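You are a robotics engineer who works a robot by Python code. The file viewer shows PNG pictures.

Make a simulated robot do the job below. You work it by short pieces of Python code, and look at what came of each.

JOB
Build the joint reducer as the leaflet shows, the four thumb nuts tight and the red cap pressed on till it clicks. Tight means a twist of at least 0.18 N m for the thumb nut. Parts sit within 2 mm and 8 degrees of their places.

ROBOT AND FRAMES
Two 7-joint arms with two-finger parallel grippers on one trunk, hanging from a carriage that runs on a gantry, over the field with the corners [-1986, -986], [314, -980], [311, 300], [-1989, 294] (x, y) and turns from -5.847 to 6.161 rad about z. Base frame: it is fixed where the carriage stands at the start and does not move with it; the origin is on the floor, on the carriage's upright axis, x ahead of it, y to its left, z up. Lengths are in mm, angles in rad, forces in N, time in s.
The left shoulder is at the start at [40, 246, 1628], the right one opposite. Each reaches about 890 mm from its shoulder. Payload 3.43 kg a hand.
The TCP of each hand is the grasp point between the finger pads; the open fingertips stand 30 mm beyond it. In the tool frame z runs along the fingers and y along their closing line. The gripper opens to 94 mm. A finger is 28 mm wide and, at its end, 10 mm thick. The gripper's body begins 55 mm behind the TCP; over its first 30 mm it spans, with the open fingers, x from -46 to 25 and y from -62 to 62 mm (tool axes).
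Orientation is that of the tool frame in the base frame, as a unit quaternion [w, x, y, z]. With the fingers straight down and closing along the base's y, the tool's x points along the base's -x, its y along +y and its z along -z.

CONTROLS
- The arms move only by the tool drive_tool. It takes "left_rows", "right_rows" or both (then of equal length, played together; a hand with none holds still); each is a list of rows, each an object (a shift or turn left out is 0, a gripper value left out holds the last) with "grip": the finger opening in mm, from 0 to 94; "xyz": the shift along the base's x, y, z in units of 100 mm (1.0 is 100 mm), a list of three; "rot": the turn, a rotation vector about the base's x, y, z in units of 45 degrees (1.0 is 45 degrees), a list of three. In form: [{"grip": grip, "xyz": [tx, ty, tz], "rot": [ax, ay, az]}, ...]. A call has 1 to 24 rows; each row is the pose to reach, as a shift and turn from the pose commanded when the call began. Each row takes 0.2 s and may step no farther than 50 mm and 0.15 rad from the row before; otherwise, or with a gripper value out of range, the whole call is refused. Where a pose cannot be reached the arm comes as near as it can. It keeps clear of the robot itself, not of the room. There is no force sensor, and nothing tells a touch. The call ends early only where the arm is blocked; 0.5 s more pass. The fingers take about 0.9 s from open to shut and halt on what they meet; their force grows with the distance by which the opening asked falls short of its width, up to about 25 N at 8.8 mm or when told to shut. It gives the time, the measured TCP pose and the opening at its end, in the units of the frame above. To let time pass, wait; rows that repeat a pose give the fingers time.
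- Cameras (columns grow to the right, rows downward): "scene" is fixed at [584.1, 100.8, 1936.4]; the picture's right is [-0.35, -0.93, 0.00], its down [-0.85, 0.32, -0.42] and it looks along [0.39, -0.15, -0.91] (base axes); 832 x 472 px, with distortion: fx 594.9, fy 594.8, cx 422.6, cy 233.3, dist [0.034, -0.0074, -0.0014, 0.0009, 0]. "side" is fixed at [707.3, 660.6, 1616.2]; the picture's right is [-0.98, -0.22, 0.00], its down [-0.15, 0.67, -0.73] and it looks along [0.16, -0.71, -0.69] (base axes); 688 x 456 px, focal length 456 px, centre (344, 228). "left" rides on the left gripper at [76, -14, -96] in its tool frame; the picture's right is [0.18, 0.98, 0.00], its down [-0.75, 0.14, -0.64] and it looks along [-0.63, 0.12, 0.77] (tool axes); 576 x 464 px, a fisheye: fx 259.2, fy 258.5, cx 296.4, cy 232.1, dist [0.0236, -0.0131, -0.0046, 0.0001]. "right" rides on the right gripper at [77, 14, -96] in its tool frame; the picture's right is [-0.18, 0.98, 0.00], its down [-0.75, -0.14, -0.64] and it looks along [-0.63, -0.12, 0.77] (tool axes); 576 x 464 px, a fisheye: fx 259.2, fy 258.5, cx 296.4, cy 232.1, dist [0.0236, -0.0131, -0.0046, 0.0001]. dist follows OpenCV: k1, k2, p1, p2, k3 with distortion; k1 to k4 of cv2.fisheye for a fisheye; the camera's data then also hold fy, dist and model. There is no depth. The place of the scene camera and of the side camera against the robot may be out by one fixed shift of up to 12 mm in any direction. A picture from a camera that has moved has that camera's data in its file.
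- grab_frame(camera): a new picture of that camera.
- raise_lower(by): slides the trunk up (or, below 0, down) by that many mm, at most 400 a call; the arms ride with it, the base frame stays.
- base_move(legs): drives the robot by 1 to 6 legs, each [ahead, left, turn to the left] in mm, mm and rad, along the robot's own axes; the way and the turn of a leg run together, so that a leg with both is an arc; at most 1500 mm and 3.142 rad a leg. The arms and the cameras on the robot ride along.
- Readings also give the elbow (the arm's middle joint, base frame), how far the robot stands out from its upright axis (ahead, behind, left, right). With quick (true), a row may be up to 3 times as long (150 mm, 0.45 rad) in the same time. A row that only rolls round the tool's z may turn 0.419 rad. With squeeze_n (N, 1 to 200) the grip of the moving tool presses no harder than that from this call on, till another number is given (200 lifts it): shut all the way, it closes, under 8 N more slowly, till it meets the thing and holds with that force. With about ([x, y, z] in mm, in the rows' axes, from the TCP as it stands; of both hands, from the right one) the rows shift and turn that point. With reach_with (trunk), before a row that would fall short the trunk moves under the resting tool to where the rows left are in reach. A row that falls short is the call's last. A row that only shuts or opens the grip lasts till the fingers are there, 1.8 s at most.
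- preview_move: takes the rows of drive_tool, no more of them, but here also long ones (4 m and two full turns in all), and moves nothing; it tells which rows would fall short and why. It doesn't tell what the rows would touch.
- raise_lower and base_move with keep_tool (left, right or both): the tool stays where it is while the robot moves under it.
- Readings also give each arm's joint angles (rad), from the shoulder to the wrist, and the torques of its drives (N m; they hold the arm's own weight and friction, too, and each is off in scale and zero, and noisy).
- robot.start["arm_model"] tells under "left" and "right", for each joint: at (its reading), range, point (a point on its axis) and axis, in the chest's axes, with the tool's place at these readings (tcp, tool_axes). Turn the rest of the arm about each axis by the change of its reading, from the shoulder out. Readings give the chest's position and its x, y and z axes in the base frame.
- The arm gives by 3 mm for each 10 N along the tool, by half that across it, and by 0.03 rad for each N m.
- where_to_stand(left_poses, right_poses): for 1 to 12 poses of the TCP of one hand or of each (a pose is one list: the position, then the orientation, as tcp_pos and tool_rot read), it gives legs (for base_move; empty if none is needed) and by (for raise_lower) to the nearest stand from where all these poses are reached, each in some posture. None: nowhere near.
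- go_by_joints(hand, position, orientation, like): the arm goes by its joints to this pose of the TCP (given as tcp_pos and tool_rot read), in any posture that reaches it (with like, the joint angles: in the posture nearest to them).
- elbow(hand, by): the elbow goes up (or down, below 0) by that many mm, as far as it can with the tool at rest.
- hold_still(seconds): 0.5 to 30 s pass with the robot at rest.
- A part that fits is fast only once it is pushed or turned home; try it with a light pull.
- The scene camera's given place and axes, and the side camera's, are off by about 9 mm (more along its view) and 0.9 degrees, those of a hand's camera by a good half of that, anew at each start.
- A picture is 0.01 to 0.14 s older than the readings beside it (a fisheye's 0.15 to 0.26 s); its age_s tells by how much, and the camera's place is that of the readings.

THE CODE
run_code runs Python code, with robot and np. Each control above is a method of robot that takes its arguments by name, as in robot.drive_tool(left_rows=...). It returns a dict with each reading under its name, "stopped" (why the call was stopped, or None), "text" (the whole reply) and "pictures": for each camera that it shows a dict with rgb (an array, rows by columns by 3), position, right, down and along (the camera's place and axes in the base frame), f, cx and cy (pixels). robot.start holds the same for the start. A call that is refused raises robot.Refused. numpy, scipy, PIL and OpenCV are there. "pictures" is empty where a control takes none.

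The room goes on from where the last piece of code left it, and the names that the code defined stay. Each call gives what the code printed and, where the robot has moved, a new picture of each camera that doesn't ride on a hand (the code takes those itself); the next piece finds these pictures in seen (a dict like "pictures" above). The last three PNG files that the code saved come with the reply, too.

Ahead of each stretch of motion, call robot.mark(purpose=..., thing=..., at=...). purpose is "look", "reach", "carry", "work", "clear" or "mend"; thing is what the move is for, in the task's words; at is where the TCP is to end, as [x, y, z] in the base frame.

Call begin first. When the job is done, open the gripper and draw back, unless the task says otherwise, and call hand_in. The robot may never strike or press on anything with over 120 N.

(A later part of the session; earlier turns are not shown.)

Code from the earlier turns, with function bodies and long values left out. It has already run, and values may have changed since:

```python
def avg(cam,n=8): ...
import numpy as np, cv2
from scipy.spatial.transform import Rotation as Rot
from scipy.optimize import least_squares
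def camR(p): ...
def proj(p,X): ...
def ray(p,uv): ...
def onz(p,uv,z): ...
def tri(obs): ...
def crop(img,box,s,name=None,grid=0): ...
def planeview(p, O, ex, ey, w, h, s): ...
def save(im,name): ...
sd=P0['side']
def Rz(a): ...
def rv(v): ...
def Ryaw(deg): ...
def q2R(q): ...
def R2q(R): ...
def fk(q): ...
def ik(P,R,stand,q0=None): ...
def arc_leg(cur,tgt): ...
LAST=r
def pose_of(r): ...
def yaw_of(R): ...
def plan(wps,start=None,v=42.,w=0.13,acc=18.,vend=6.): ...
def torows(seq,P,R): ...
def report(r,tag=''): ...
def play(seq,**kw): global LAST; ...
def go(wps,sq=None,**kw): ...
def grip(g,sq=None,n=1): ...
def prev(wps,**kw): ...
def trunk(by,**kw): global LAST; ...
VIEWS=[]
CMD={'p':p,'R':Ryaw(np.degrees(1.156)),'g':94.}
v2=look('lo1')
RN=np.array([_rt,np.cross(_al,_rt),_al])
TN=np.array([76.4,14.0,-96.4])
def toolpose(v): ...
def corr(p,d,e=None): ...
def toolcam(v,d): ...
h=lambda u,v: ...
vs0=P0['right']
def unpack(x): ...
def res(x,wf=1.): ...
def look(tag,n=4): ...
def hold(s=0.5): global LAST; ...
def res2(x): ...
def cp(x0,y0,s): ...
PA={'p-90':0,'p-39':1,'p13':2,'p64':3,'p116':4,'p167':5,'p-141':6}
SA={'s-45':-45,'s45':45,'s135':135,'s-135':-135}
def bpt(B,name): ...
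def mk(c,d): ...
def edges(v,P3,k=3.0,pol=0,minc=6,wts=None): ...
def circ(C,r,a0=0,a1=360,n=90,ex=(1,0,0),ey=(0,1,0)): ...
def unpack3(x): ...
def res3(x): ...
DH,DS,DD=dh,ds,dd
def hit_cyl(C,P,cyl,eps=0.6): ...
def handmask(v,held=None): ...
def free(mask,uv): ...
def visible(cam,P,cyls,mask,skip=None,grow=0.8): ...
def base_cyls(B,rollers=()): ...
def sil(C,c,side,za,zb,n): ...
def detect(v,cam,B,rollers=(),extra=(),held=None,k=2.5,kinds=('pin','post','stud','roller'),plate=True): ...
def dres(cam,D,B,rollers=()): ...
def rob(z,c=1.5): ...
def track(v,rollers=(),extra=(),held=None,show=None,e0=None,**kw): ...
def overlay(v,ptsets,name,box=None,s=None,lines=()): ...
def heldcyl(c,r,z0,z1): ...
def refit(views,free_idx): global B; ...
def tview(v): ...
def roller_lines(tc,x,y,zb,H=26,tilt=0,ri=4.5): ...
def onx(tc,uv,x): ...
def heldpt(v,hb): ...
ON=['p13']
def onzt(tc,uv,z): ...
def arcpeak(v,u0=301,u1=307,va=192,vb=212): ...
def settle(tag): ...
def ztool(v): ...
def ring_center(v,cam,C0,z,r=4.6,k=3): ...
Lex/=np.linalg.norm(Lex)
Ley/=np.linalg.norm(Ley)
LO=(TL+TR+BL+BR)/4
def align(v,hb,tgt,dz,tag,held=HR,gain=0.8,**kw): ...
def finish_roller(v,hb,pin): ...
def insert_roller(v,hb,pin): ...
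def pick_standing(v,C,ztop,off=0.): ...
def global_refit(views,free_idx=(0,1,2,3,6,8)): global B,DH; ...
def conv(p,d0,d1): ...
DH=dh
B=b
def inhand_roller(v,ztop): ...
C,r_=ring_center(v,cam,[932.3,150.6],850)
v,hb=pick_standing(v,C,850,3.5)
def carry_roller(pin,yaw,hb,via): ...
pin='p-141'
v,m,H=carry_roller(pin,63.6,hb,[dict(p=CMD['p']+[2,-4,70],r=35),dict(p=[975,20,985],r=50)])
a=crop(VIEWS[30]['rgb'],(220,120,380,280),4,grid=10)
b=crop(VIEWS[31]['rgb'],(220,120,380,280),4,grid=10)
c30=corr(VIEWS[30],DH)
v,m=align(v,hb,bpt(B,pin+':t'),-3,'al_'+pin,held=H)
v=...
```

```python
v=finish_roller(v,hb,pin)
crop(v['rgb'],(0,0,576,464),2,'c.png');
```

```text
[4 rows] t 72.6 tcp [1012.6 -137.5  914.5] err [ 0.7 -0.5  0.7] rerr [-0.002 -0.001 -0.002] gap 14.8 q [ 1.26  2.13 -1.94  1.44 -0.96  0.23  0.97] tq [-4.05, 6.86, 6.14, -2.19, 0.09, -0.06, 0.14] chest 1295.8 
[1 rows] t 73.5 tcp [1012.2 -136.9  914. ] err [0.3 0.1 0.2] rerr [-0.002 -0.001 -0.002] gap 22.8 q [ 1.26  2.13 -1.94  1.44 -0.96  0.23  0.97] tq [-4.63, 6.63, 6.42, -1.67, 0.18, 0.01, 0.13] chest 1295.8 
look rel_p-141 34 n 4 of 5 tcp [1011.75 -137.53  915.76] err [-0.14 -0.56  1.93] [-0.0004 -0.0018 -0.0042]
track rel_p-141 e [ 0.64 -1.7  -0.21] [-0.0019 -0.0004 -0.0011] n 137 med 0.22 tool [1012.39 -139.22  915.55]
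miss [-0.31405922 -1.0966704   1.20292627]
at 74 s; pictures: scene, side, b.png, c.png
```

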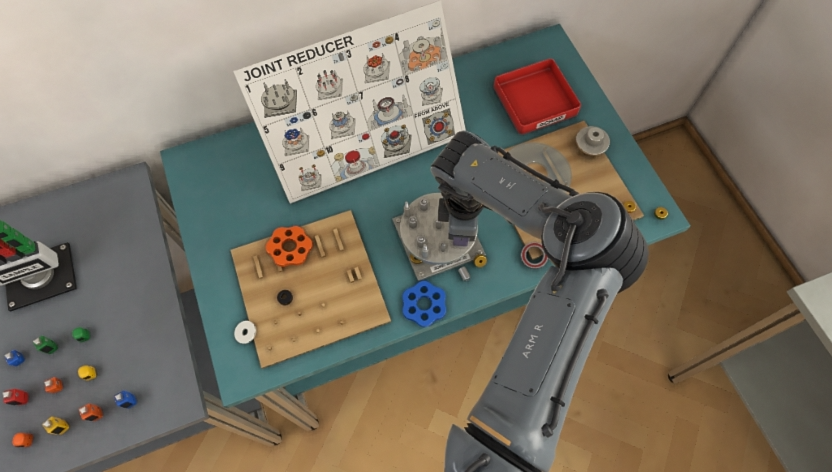

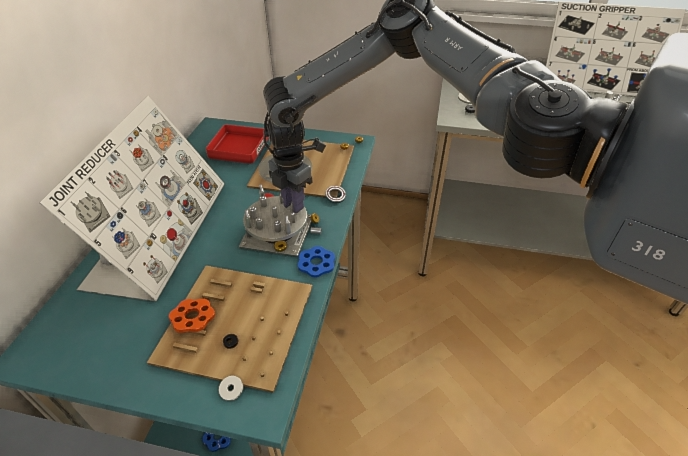

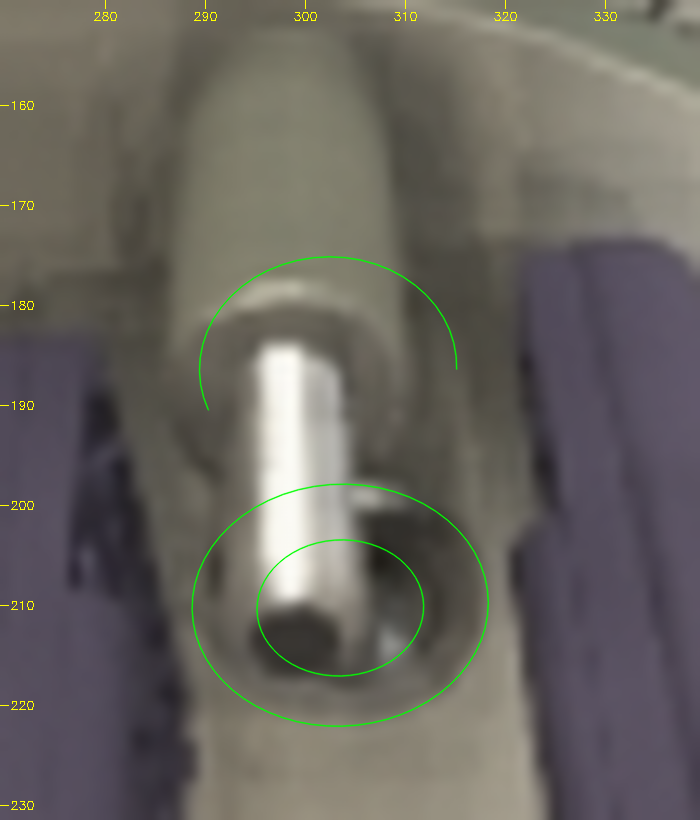

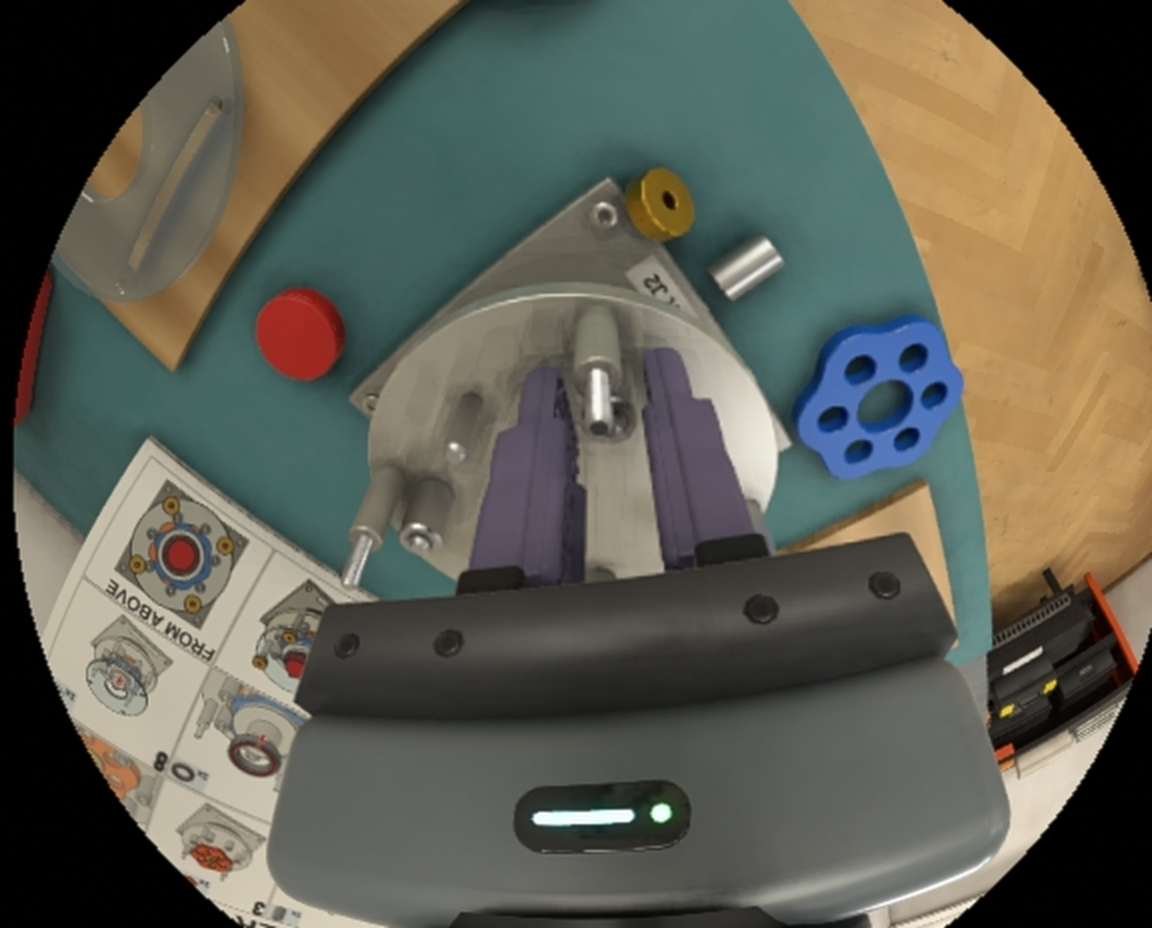

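```python
for i,w in enumerate(VIEWS): print(i,w['tag'],'e' in w,end='; ')
def camof(w): return corr(w,DH,w.get('e'))
def topview(w,c,z,W,Hh,s,grid=10,cam=None):
    im=np.ascontiguousarray(planeview(cam or camof(w),[c[0],c[1],z],[0,-1,0],[-1,0,0],W,Hh,s))
    if grid:
        for y in range(int(np.ceil((c[1]-W/2)/grid))*grid,int(c[1]+W/2)+1,grid):
            u=int((c[1]+W/2-y)*s); cv2.line(im,(u,0),(u,7),(255,255,0),1)
            if y%(2*grid)==0: cv2.putText(im,str(y),(u-16,19),0,.4,(255,255,0),1)
        for x in range(int(np.ceil((c[0]-Hh/2)/grid))*grid,int(c[0]+Hh/2)+1,grid):
            vv=int((c[0]+Hh/2-x)*s); cv2.line(im,(0,vv),(7,vv),(255,255,0),1)
            if x%(2*grid)==0: cv2.putText(im,str(x),(9,vv+4),0,.4,(255,255,0),1)
    return im
ims=[topview(VIEWS[i],(1040,-108),824,220,220,3.2) for i in (8,22,27,34)]
save(np.vstack([np.hstack(ims[:2]),np.hstack(ims[2:])]),'a.png')
track(VIEWS[20],rollers=('p13','p64'))
crop(VIEWS[20]['rgb'],(110,0,260,120),9,'b.png',grid=10)
crop(VIEWS[2]['rgb'],(5,120,70,205),14,'c.png',grid=10);
```

```text
0 start2 False; 1 hi1 False; 2 lo1 False; 3 pre_r4 False; 4 pre_r4b False; 5 pre_r4c False; 6 at_r4 False; 7 held_r4 False; 8 way1 True; 9 hover1 True; 10 hov_p13 True; 11 in_p13 True; 12 seat_p13 True; 13 rel_p13 True; 14 pre_r2 True; 15 held_r2 True; 16 hov_p64 True; 17 al_p64 True; 18 rel_p64 True; 19 over_r1 True; 20 pre_r1 False; 21 held_r1 False; 22 hov_p116 True; 23 al_p116 True; 24 rel_p116 True; 25 pre_r3 False; 26 held False; 27 hov_p-39 True; 28 al_p-39 True; 29 rel_p-39 True; 30 pre_r5 False; 31 held False; 32 hov_p-141 True; 33 al_p-141 True; 34 rel_p-141 True; track pre_r1 e [-0.32  0.17  0.83] [-0.0012 -0.0008  0.0001] n 115 med 0.23 tool [1194.26    6.12  894.18]
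at 74 s; pictures: a.png, b.png, c.png
```

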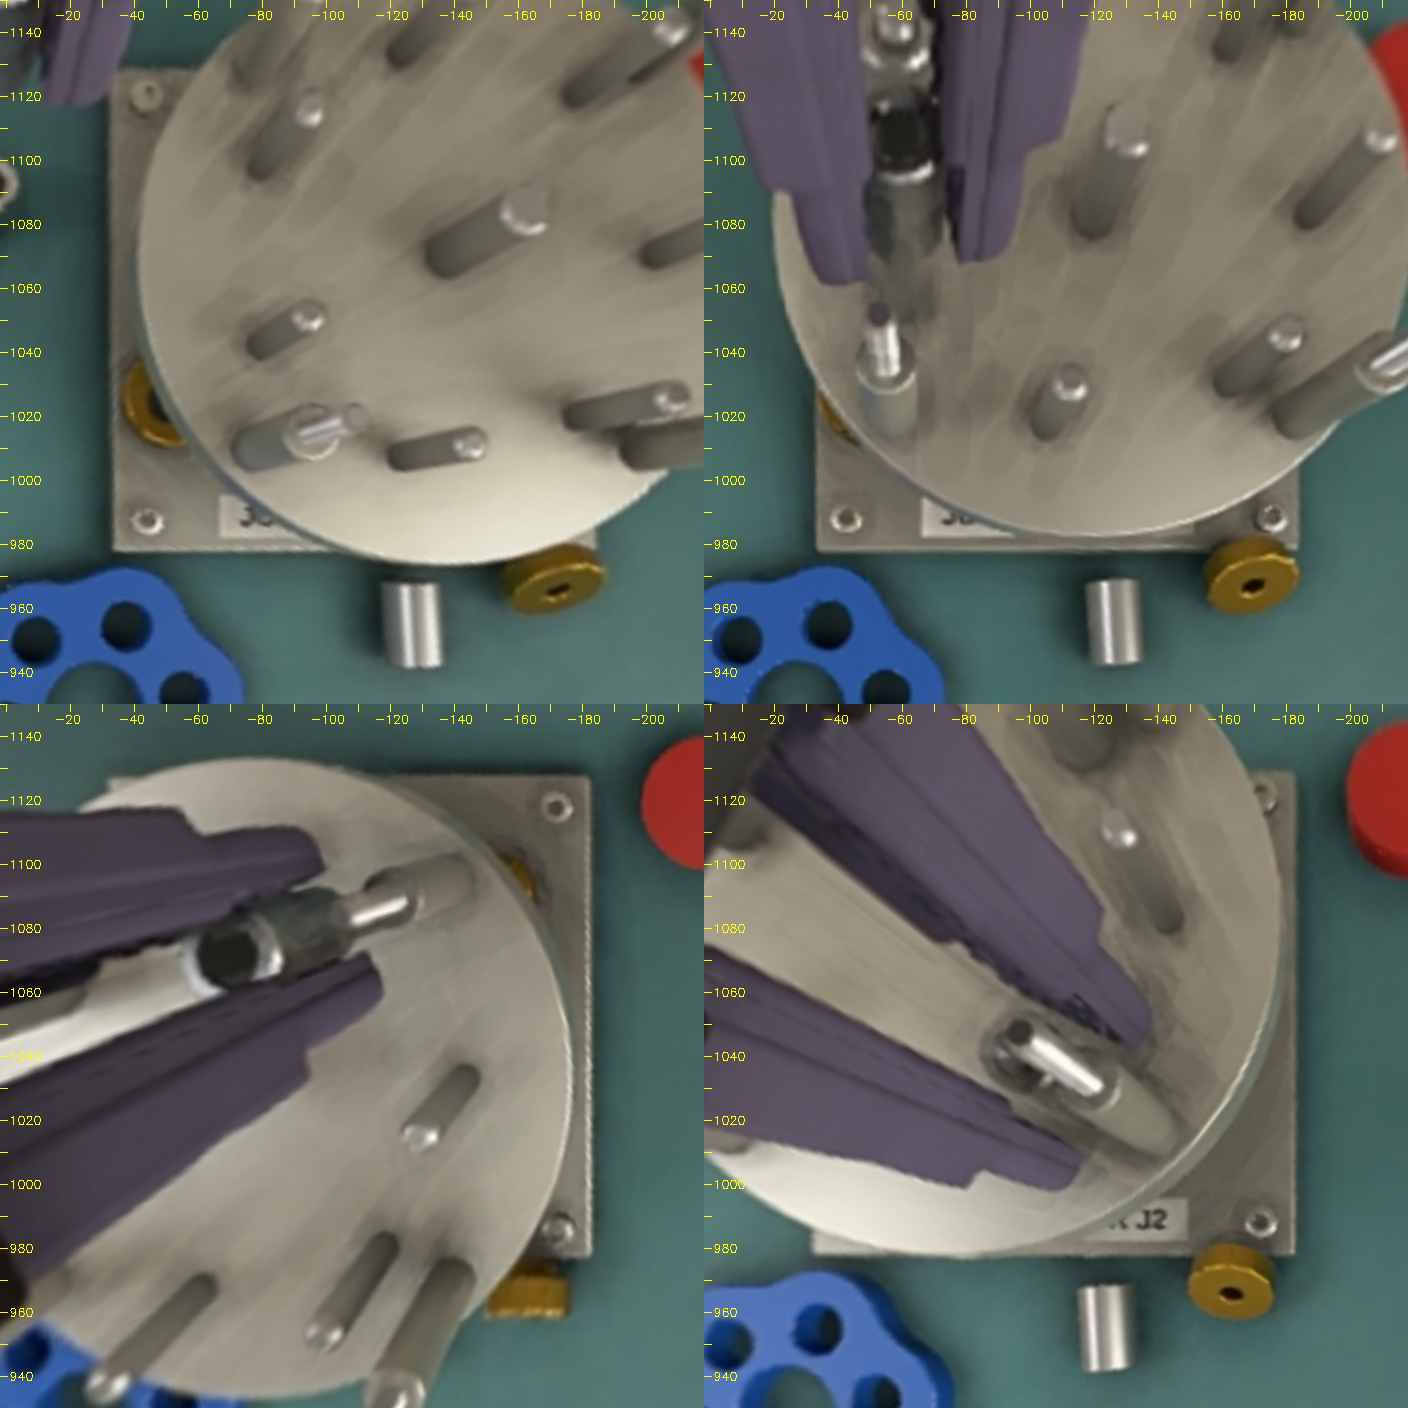

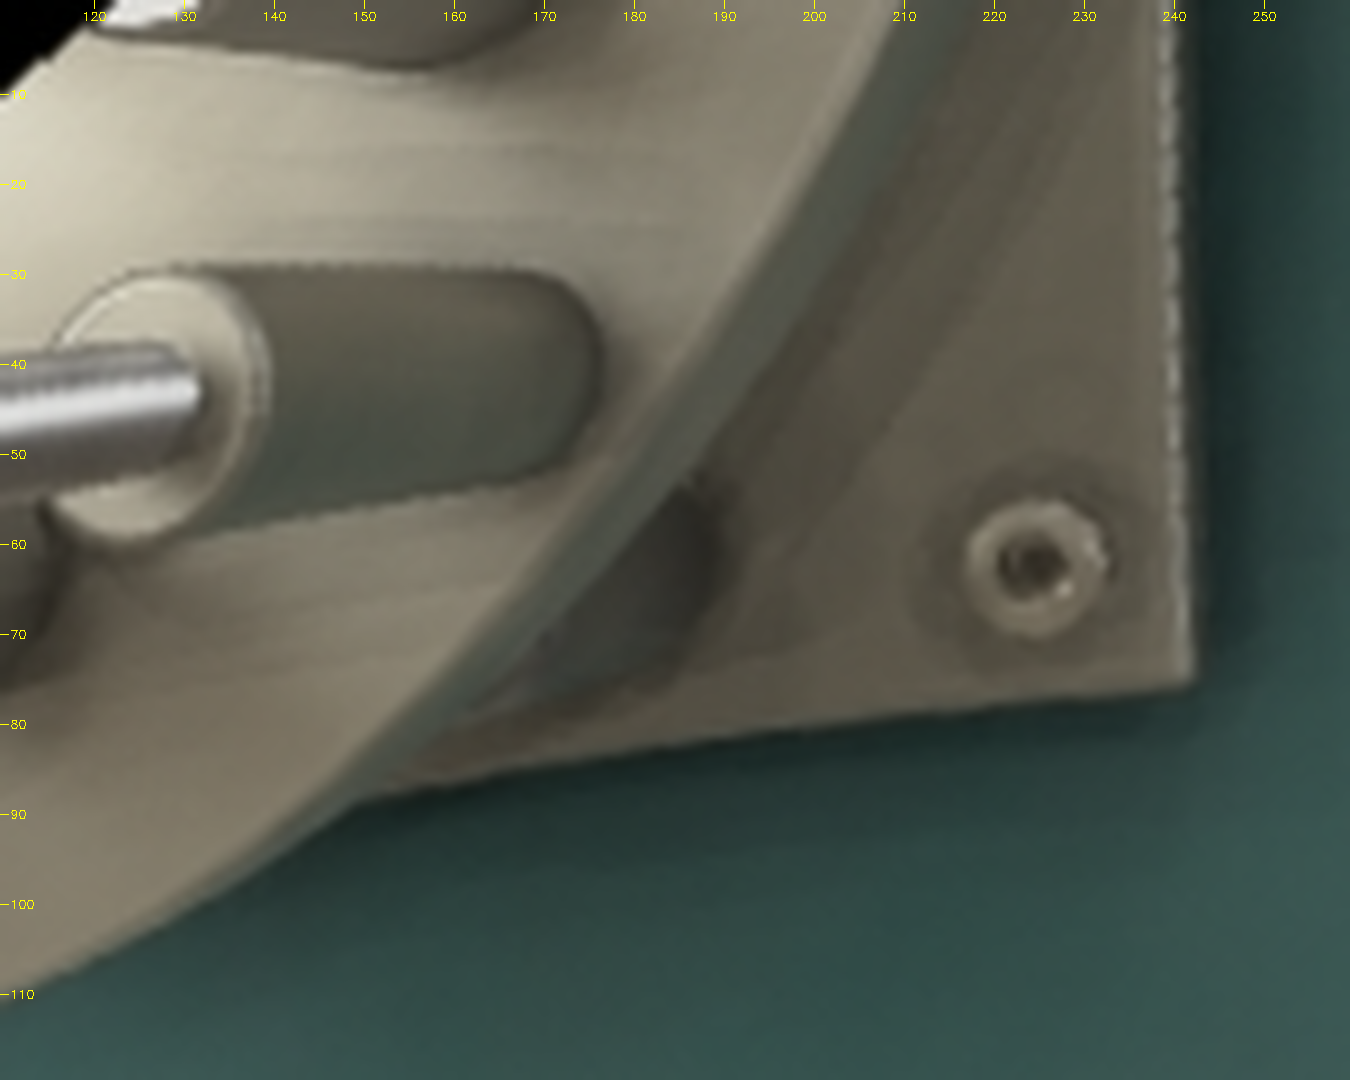

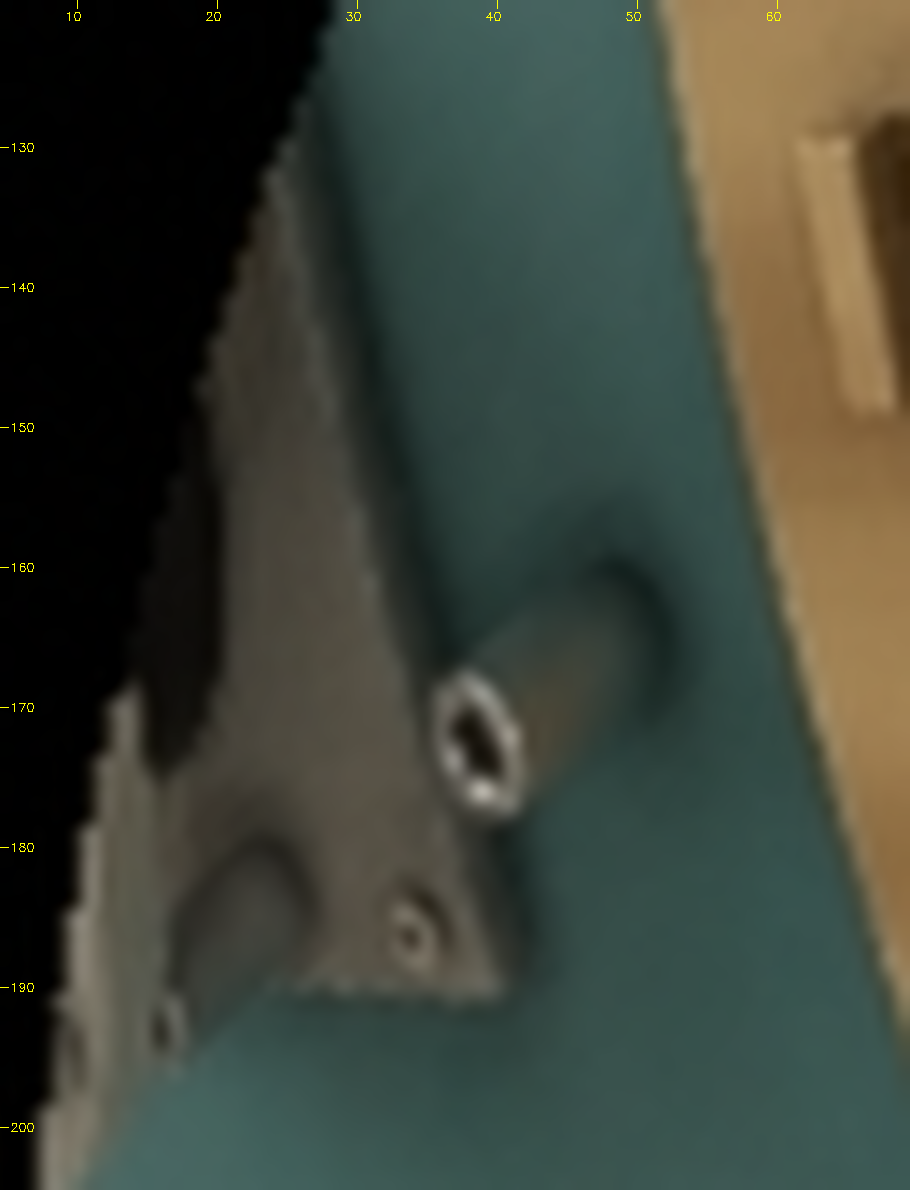

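```python
c20=camof(VIEWS[20]); c=cp(110,0,9)
Q=onz(c20,np.array([c(*p) for p in[(690,487),(712,515),(720,560),(712,610),(688,650),(660,672)]]),824.5); print(Q.round(1))
s=least_squares(lambda x:np.hypot(Q[:,0]-x[0],Q[:,1]-x[1])-7.9,[1112,-78]); print('hidden',s.x,s.fun.round(2)); HRL=s.x
print('rel',HRL-B[:2],np.linalg.norm(HRL-B[:2]))
cB=np.array([B[0],B[1],0.])
def model_lines(cam,Rm=50,zb=863):
    L=[circ(cB+[0,0,B[3]],78,0,360.01),circ(cB+[0,0,zb],78,0,360.01),circ(cB+[0,0,824],Rm,0,360.01),circ([HRL[0],HRL[1],824],8,0,360.01,30),circ([HRL[0],HRL[1],850],8,0,360.01,30)]
    sq=np.array([[1,1],[1,-1],[-1,-1],[-1,1],[1,1]])*75.; L.append(np.concatenate([np.linspace(np.r_[B[:2]+sq[i],824],np.r_[B[:2]+sq[i+1],824],12) for i in range(4)]))
    return [proj(cam,l) for l in L]
overlay(VIEWS[20],[],'a.png',(60,0,260,130),6,lines=model_lines(c20))
c2=corr(v2,DH,np.array([0,0,5,0,0,0.])); a=overlay(v2,[],None,(5,120,70,205),9,lines=model_lines(c2))
cs=corr(sd,DD); cs['position']=cs['position']+[-1.3,.3,1]
b=overlay(sd,[],None,(232,185,322,270),9,lines=model_lines(cs)); save(np.hstack([a,b]),'b.png')
overlay(vs0,[],'c.png',(340,230,420,295),12,lines=model_lines(corr(vs0,DH)));
```

```text
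[[1108.7  -68.3  824.5]
 [1111.1  -66.8  824.5]
 [1114.5  -66.5  824.5]
 [1118.2  -67.4  824.5]
 [1120.9  -69.6  824.5]
 [1122.2  -71.9  824.5]]
hidden [1114.36348658  -74.12147394] [ 0.24  0.14 -0.25 -0.19  0.07  0.28]
rel [61.64164331 33.73534099] 70.2692352466739
at 74 s; pictures: a.png, b.png, c.png
```

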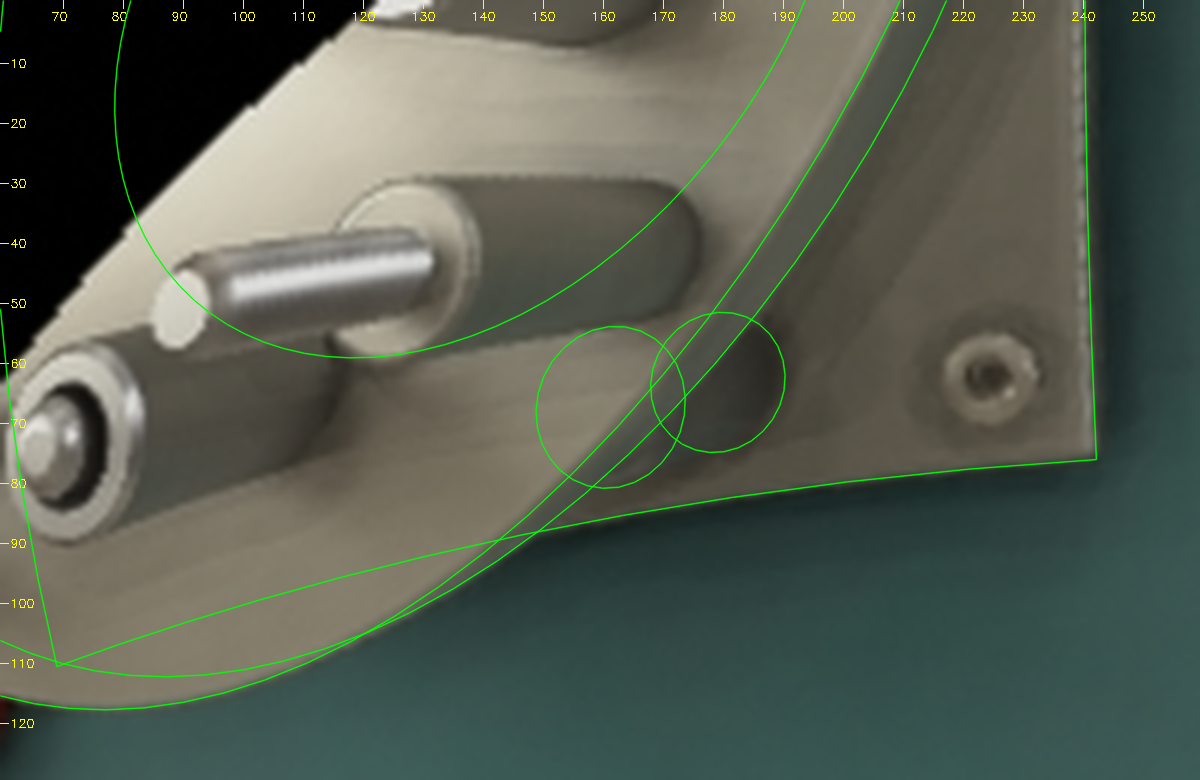

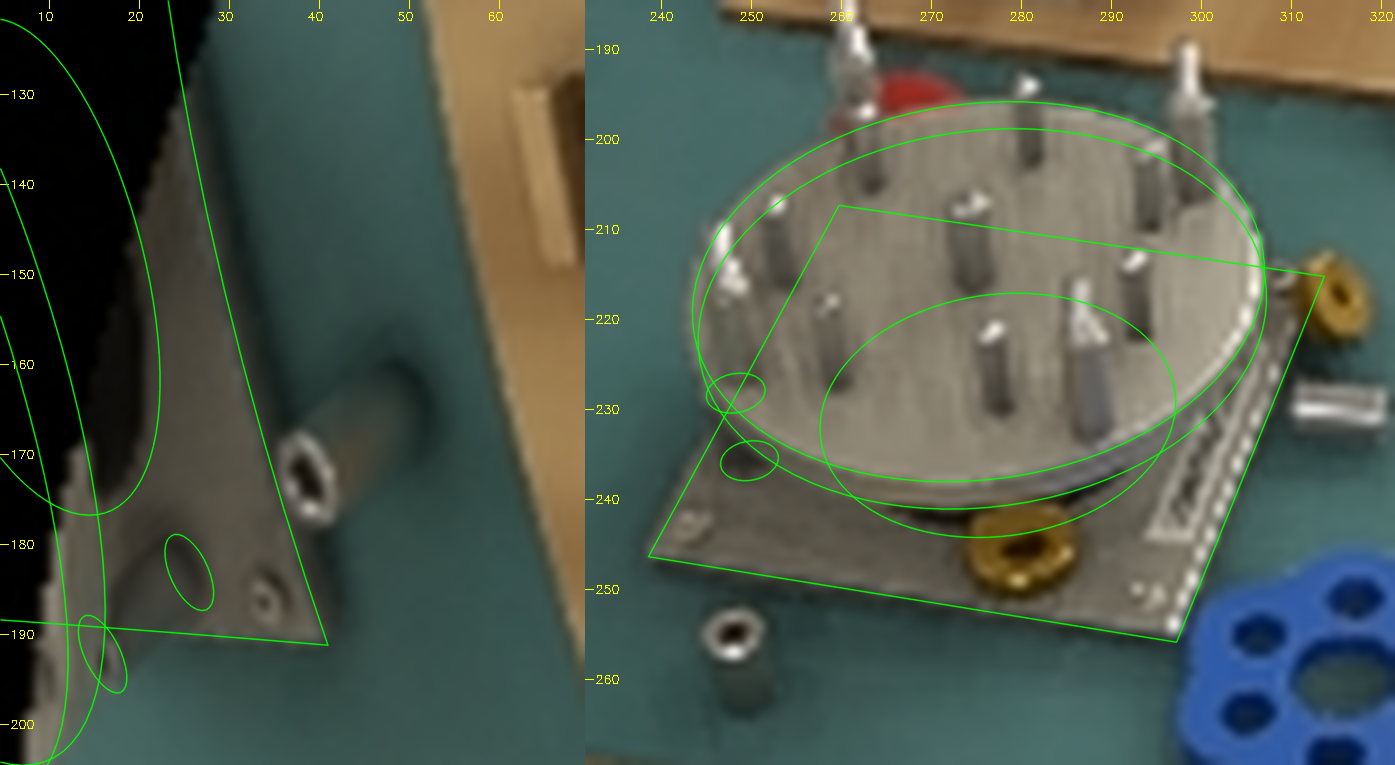

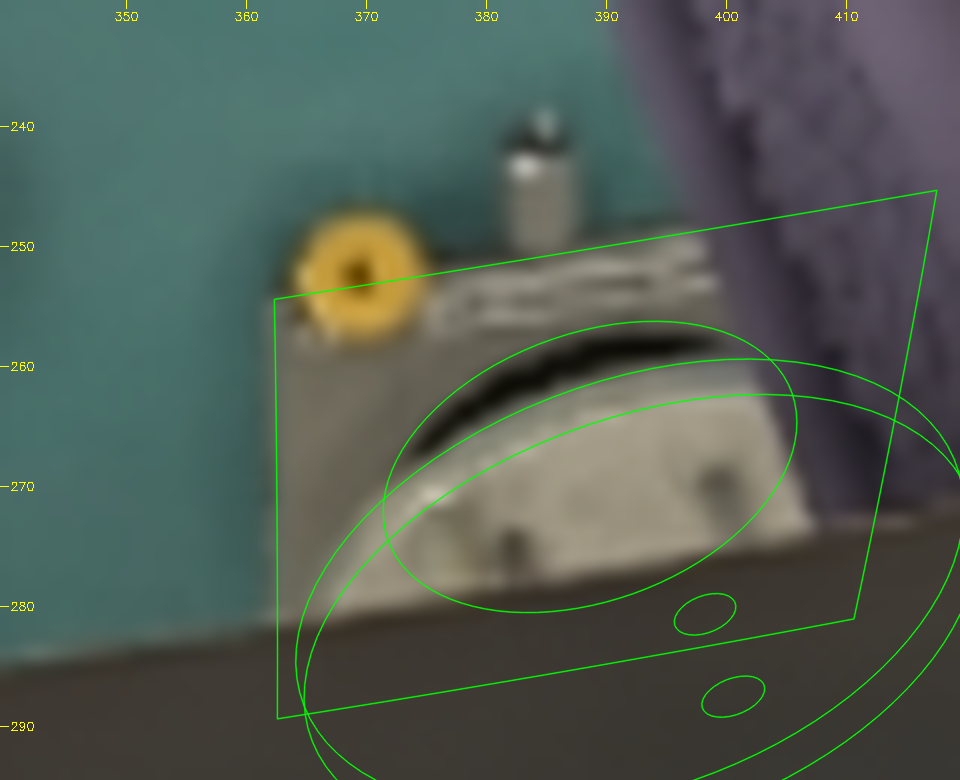

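```python
src6=r'''
def boxpts(x0,x1,y0,y1,z0,z1,st):
    ax=[np.linspace(a,b,max(2,int(np.ceil(abs(b-a)/st))+1)) for a,b in((x0,x1),(y0,y1),(z0,z1))]
    G=np.stack(np.meshgrid(*ax,indexing='ij'),-1); m=np.zeros(G.shape[:3],bool); m[[0,-1]]=1; m[:,[0,-1]]=1; m[:,:,[0,-1]]=1
    return G[m]
_rs=np.random.RandomState(0); _sp=_rs.randn(500,3); _sp/=np.linalg.norm(_sp,axis=1)[:,None]
_GP={}
def gparts(g):
    g=round(float(g),1)
    if g not in _GP:
        h=g/2; P={}
        P['finger']=np.concatenate([np.concatenate([boxpts(-14,14,s*h,s*(h+10),2,30,1.5),boxpts(-15,15,s*h,s*(h+14),-42,2,2.5),boxpts(-17,17,s*h,s*(h+15),-58,-42,4)]) for s in(-1,1)])
        P['body']=np.concatenate([boxpts(-26,25,-47,47,-120,-55,4),boxpts(-46,-26,-47,47,-120,-55,4)])
        P['wrist']=np.concatenate([circ([0,0,z],44,n=40) for z in(-115,-125,-135,-150)]+[_sp*62+[0,0,-190]])
        P['cam']=np.concatenate([boxpts(-16,16,-16,16,-28,4,4)@RN+TN,boxpts(35,80,5,25,-135,-112,6)])
        _GP[g]=P
    return _GP[g]
def sd_cyl(P,x,y,r,z0,z1):
    a=np.hypot(P[:,0]-x,P[:,1]-y)-r; b=np.maximum(z0-P[:,2],P[:,2]-z1)
    return np.hypot(np.maximum(a,0),np.maximum(b,0))+np.minimum(np.maximum(a,b),0)
def sd_box(P,lo,hi):
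    q=np.maximum(np.array(lo)-P,P-np.array(hi)); return np.linalg.norm(np.maximum(q,0),axis=1)+np.minimum(q.max(1),0)
def sd_leaf(P):
    n=np.cross(Lex,Ley); Q=np.stack([(P-LO)@Lex,(P-LO)@Ley,(P-LO)@n],1); return sd_box(Q,[-212,-152,-3],[212,152,3])
OBST={}
def clearance(P,R,g,skip=(),top=4,extra=None):
    out=[]; parts=dict(gparts(g))
    if extra is not None: parts['held']=extra
    for pn,G in parts.items():
        W=G@R.T+P
        for k,o in OBST.items():
            if k in skip: continue
            d=(sd_leaf(W) if o[0]=='leaf' else sd_cyl(W,*o[1:]) if o[0]=='cyl' else sd_box(W,*o[1:])).min()
            out.append((round(float(d),1),pn,k))
    out.sort(); return out[:top]
def pathclear(wps,skip=(),extra=None,top=4,**kw):
    seq=plan(wps,**kw); prevp=(CMD['p'],CMD['R'],CMD['g']) if 'start' not in kw else kw['start']; best={}
    for i,(p,R,g) in enumerate(seq):
        for f in((.33,.66,1.) if np.linalg.norm(p-prevp[0])>12 else (1.,)):
            pp=prevp[0]+(p-prevp[0])*f; RR=rv(Rot.from_matrix(R@prevp[1].T).as_rotvec()*f)@prevp[1]
            for d,pn,k in clearance(pp,RR,max(g,getattr(pathclear,'gmin',0)),skip,6,extra):
                if (pn,k) not in best or d<best[(pn,k)][0]: best[(pn,k)]=(d,i)
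        prevp=(p,R,g)
    return sorted([(d,i)+k for k,(d,i) in best.items()])[:top]
def Rtilt(psi,beta,camup):
    """fingers point toward azimuth psi, beta degrees off straight down; camera above or below"""
    a,b=np.radians(psi),np.radians(beta); hdir=np.array([np.cos(a),np.sin(a),0]); z=hdir*np.sin(b)-np.array([0,0,np.cos(b)])
    x=hdir*np.cos(b)+np.array([0,0,np.sin(b)]); x=x if camup else -x
    return np.stack([x,np.cross(z,x),z],1)
'''
open('col.py','w').write(src6); exec(src6)
OBST.update({'table':('box',[880,-612,790],[1490,392,816]),'gray':('box',[870,420,790],[1490,1400,835]),'leaf':('leaf',),
'bplate':('box',[B[0]-75,B[1]-75,816],[B[0]+75,B[1]+75,824]),'motor':('cyl',B[0],B[1],48,824,863),'round':('cyl',B[0],B[1],78,863,873.1),'shaft':('cyl',B[0],B[1],6,873,905),
'boardL':('box',[918,42,816],[1183,308,824.5]),'boardR':('box',[938,-528,816],[1199,-264,824.5]),'railsL':('box',[1020,55,824],[1165,275,834]),'pegs':('box',[935,125,824],[1005,290,837]),
'blue':('cyl',930,-29,46,816,826),'n1':('cyl',968,-164,14,816,841),'cap':('cyl',1118,-218,21,816,832),'cam':('cyl',1023,-52,15,824,834),'n4':('cyl',1090,-154,13,824,838),'hid':('cyl',1114.4,-74.3,8,824,850),
'bearing':('cyl',940.5,-273,28,816,838),'cover':('cyl',1111,-356,78,824,838),'hub':('cyl',1126,-498,36,824,882),'orange':('cyl',1142,188,46,824,845),'scrap':('box',[1215,-535,816],[1375,-365,860])})
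for sx in(-1,1):
    for sy in(-1,1): OBST['screw%d%d'%(sx,sy)]=('cyl',B[0]+65*sx,B[1]+65*sy,5,824,828)
for k in PA: p=bpt(B,k+':b'); OBST[k]=('cyl',p[0],p[1],8 if k in ON else 4,873,901)
for k in SA: p=bpt(B,k+':b'); OBST[k]=('cyl',p[0],p[1],6,873,906); OBST[k+'stud']=('cyl',p[0],p[1],3,906,925.5)
# lying roller
RL=np.array([955.,-124.,824.]); Rp=Rtilt(0,45,False)
Pp=np.array([RL[0]-6,RL[1],818.])-Rp@[14,0,30]; print(Pp,clearance(Pp,Rp,26,top=6))
Ppre=Pp-Rp[:,2]*38
W=[dict(p=CMD['p']+[0,0,66],r=14,v=30),dict(p=[950,-128,965],R=Rtilt(25,15,False),g=26,r=40),dict(p=Ppre,R=Rp)]
prev(W); print(pathclear(W,skip=('p-141','s-135','s-135stud'))); prev(W+[dict(p=Pp)])
Rq=Rtilt(-10,45,True); hbL=Rp.T@(RL+[13,0,0]-Pp); Pq=bpt(B,'p167:b')+[0,0,3]-Rq@hbL; print(hbL,Pq,clearance(Pq,Rq,23,skip=('p167',),top=5))
st=(310,147,1.157,1295); q0=LAST['right_joint angles']
for P_,R_ in((Pp,Rp),(Pq,Rq)):
    q,e,el=ik(P_,R_,st,q0); print(q.round(2),round(e,1),el.round())
```

```text
[ 937.6862915  -124.          849.11269837] [(2.0, 'finger', 'table'), (3.0, 'finger', 'n1'), (16.1, 'finger', 'bplate'), (22.0, 'finger', 'round'), (24.7, 'finger', 'blue'), (28.8, 'finger', 'screw-1-1')]
15 rows: every row is in reach
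[(14.8, 0, 'finger', 'p167'), (16.5, 0, 'finger', 'round'), (21.3, 0, 'finger', 'p-90'), (24.3, 0, 'finger', 'shaft')]
16 rows: every row is in reach
[-3.67766953  0.         39.19238816] [977.28286604 -91.97565408 906.40585432] [(2.2, 'finger', 'round'), (9.5, 'finger', 's135'), (11.3, 'finger', 's135stud'), (15.2, 'finger', 'p-141'), (15.9, 'finger', 'p116')]
[ 1.55  2.56 -2.56  1.93  0.2  -0.45  1.64] 6.3 [ 626. -247. 1276.]
[ 1.43  2.45 -2.34  2.05  0.   -0.71 -1.16] 0.0 [ 666. -235. 1308.]
at 74 s; pictures: scene, side
```

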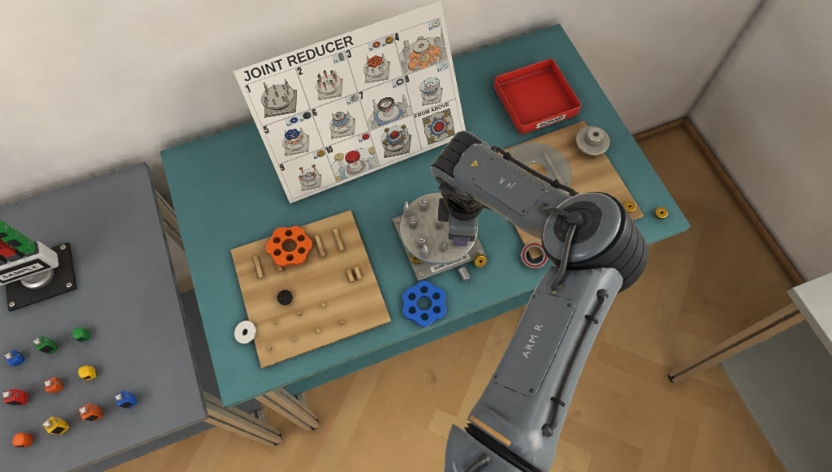

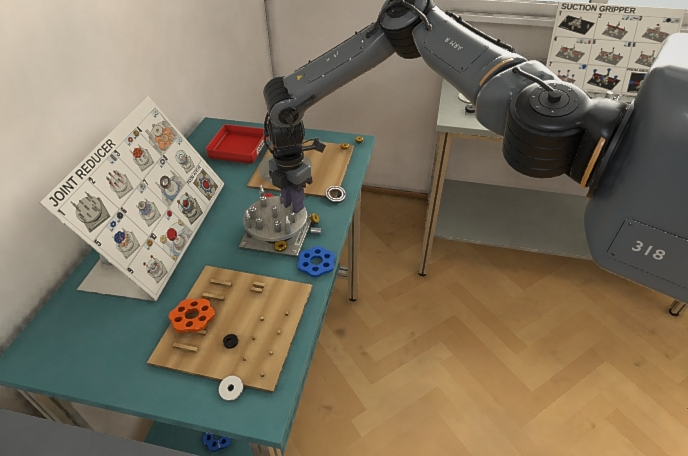

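```python
robot.mark(purpose='reach',thing='roller',at=Pp.tolist())
go(W,w=0.14)
v=settle('pre_rl'); crop(v['rgb'],(0,0,576,464),2,'a.png')
cam=corr(v,DH)
def cyl_lines(cam,a,b,r):
    a,b=np.array(a,float),np.array(b,float); ax=(b-a)/np.linalg.norm(b-a); e1=np.cross(ax,[0,0,1.] if abs(ax[2])<.9 else [1.,0,0]); e1/=np.linalg.norm(e1); e2=np.cross(ax,e1)
    return [proj(cam,circ(c,r,0,360.01,40,ex=e1,ey=e2)) for c in(a,b)]
overlay(v,[],'b.png',(170,90,430,290),5,lines=model_lines(cam,47)+cyl_lines(cam,RL-[13,0,0],RL+[13,0,0],8));
```

```text
[14 rows] t 79.6 tcp [ 911.2 -125.   877.6] err [ 0.4 -1.   1.6] rerr [-0.002 -0.     0.004] gap 25.9 q [-0.11  1.73 -1.99  1.98  1.14 -0.79  2.23] tq [-3.26, 18.22, -4.7, 0.75, 1.28, -0.45, 0.13] chest 1294.4 
look pre_rl 35 n 4 of 5 tcp [ 912.66 -125.59  878.35] err [ 1.84 -1.59  2.37] [-0.0005 -0.0015  0.0034]
at 80 s; pictures: scene, side, a.png, b.png
```

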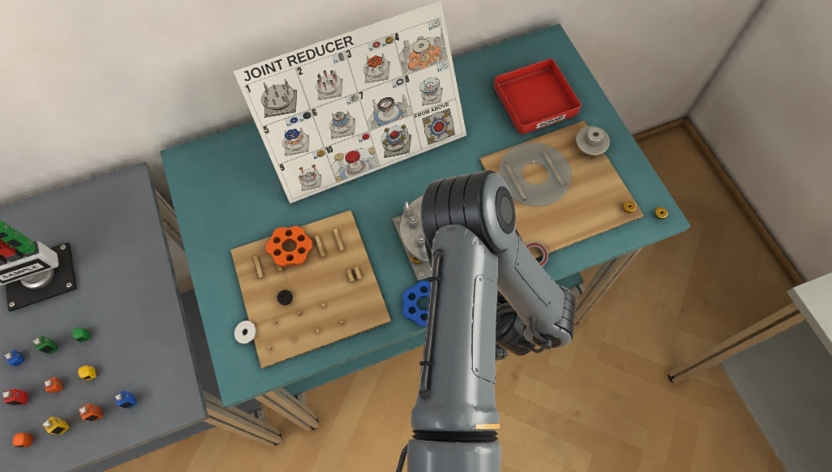

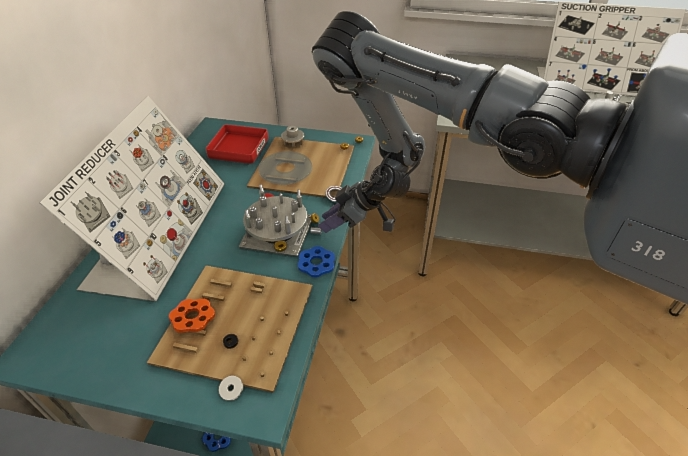

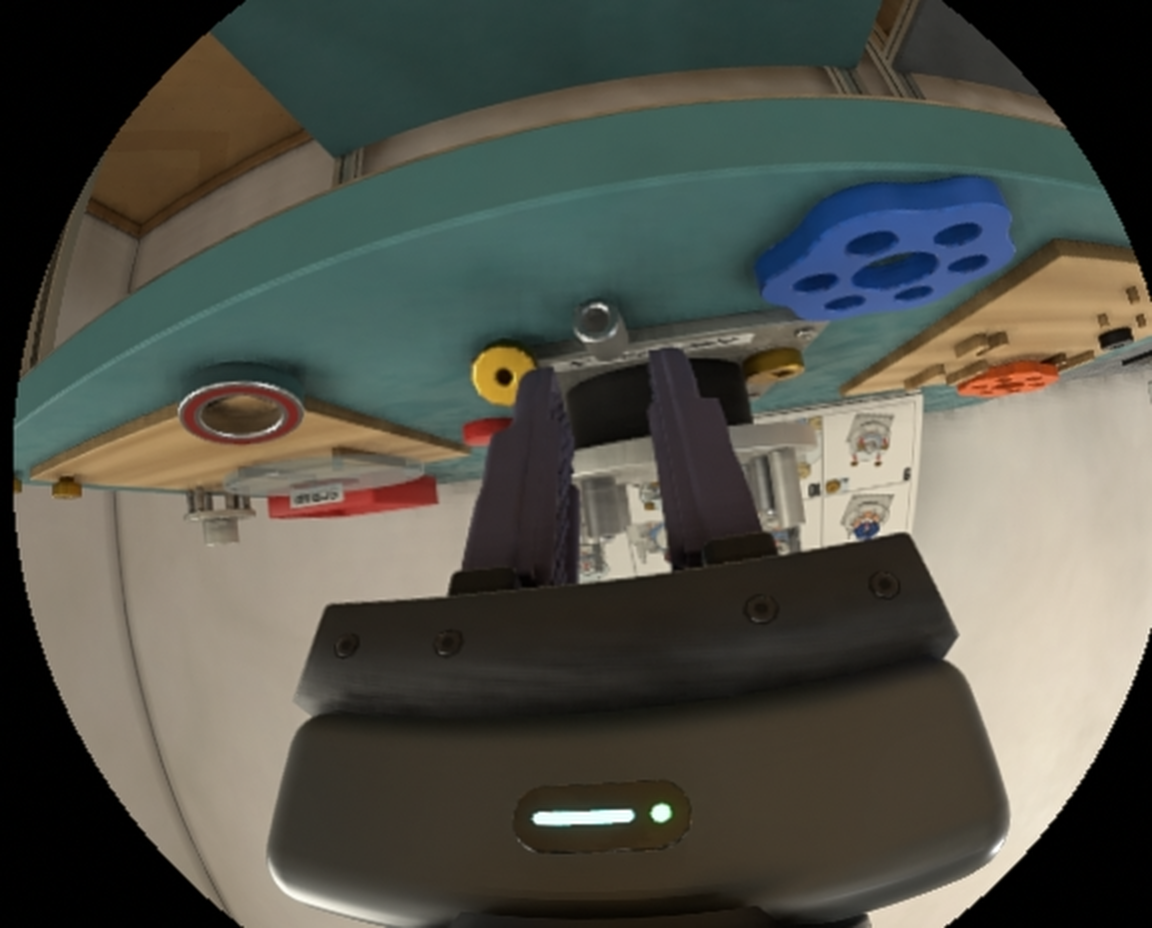

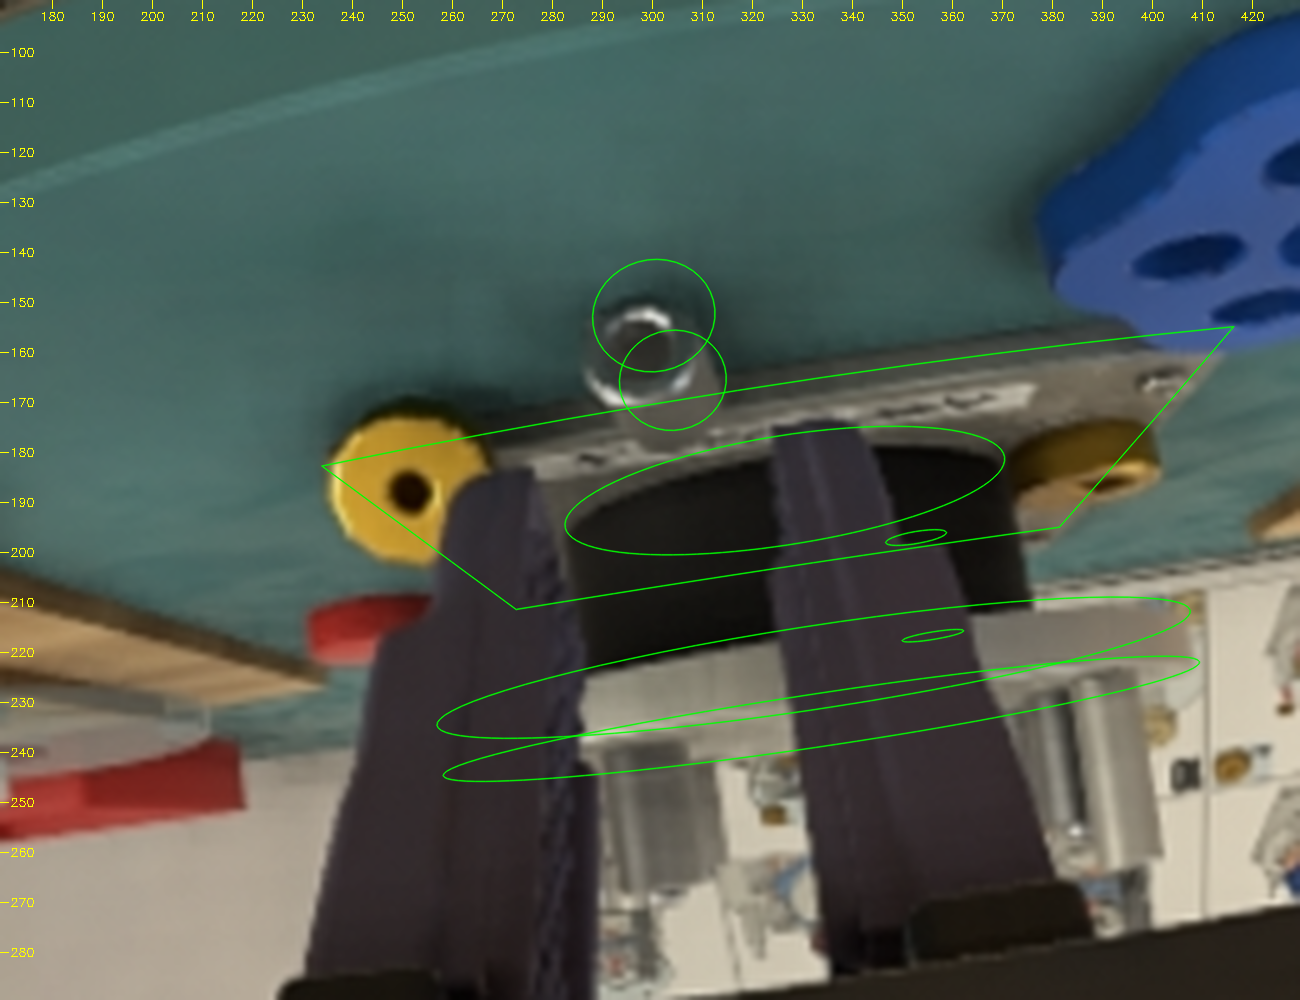

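```python
vL=v
crop(v['rgb'],(260,135,420,275),9,'a.png',grid=10);
```

```text
at 80 s; pictures: a.png
```

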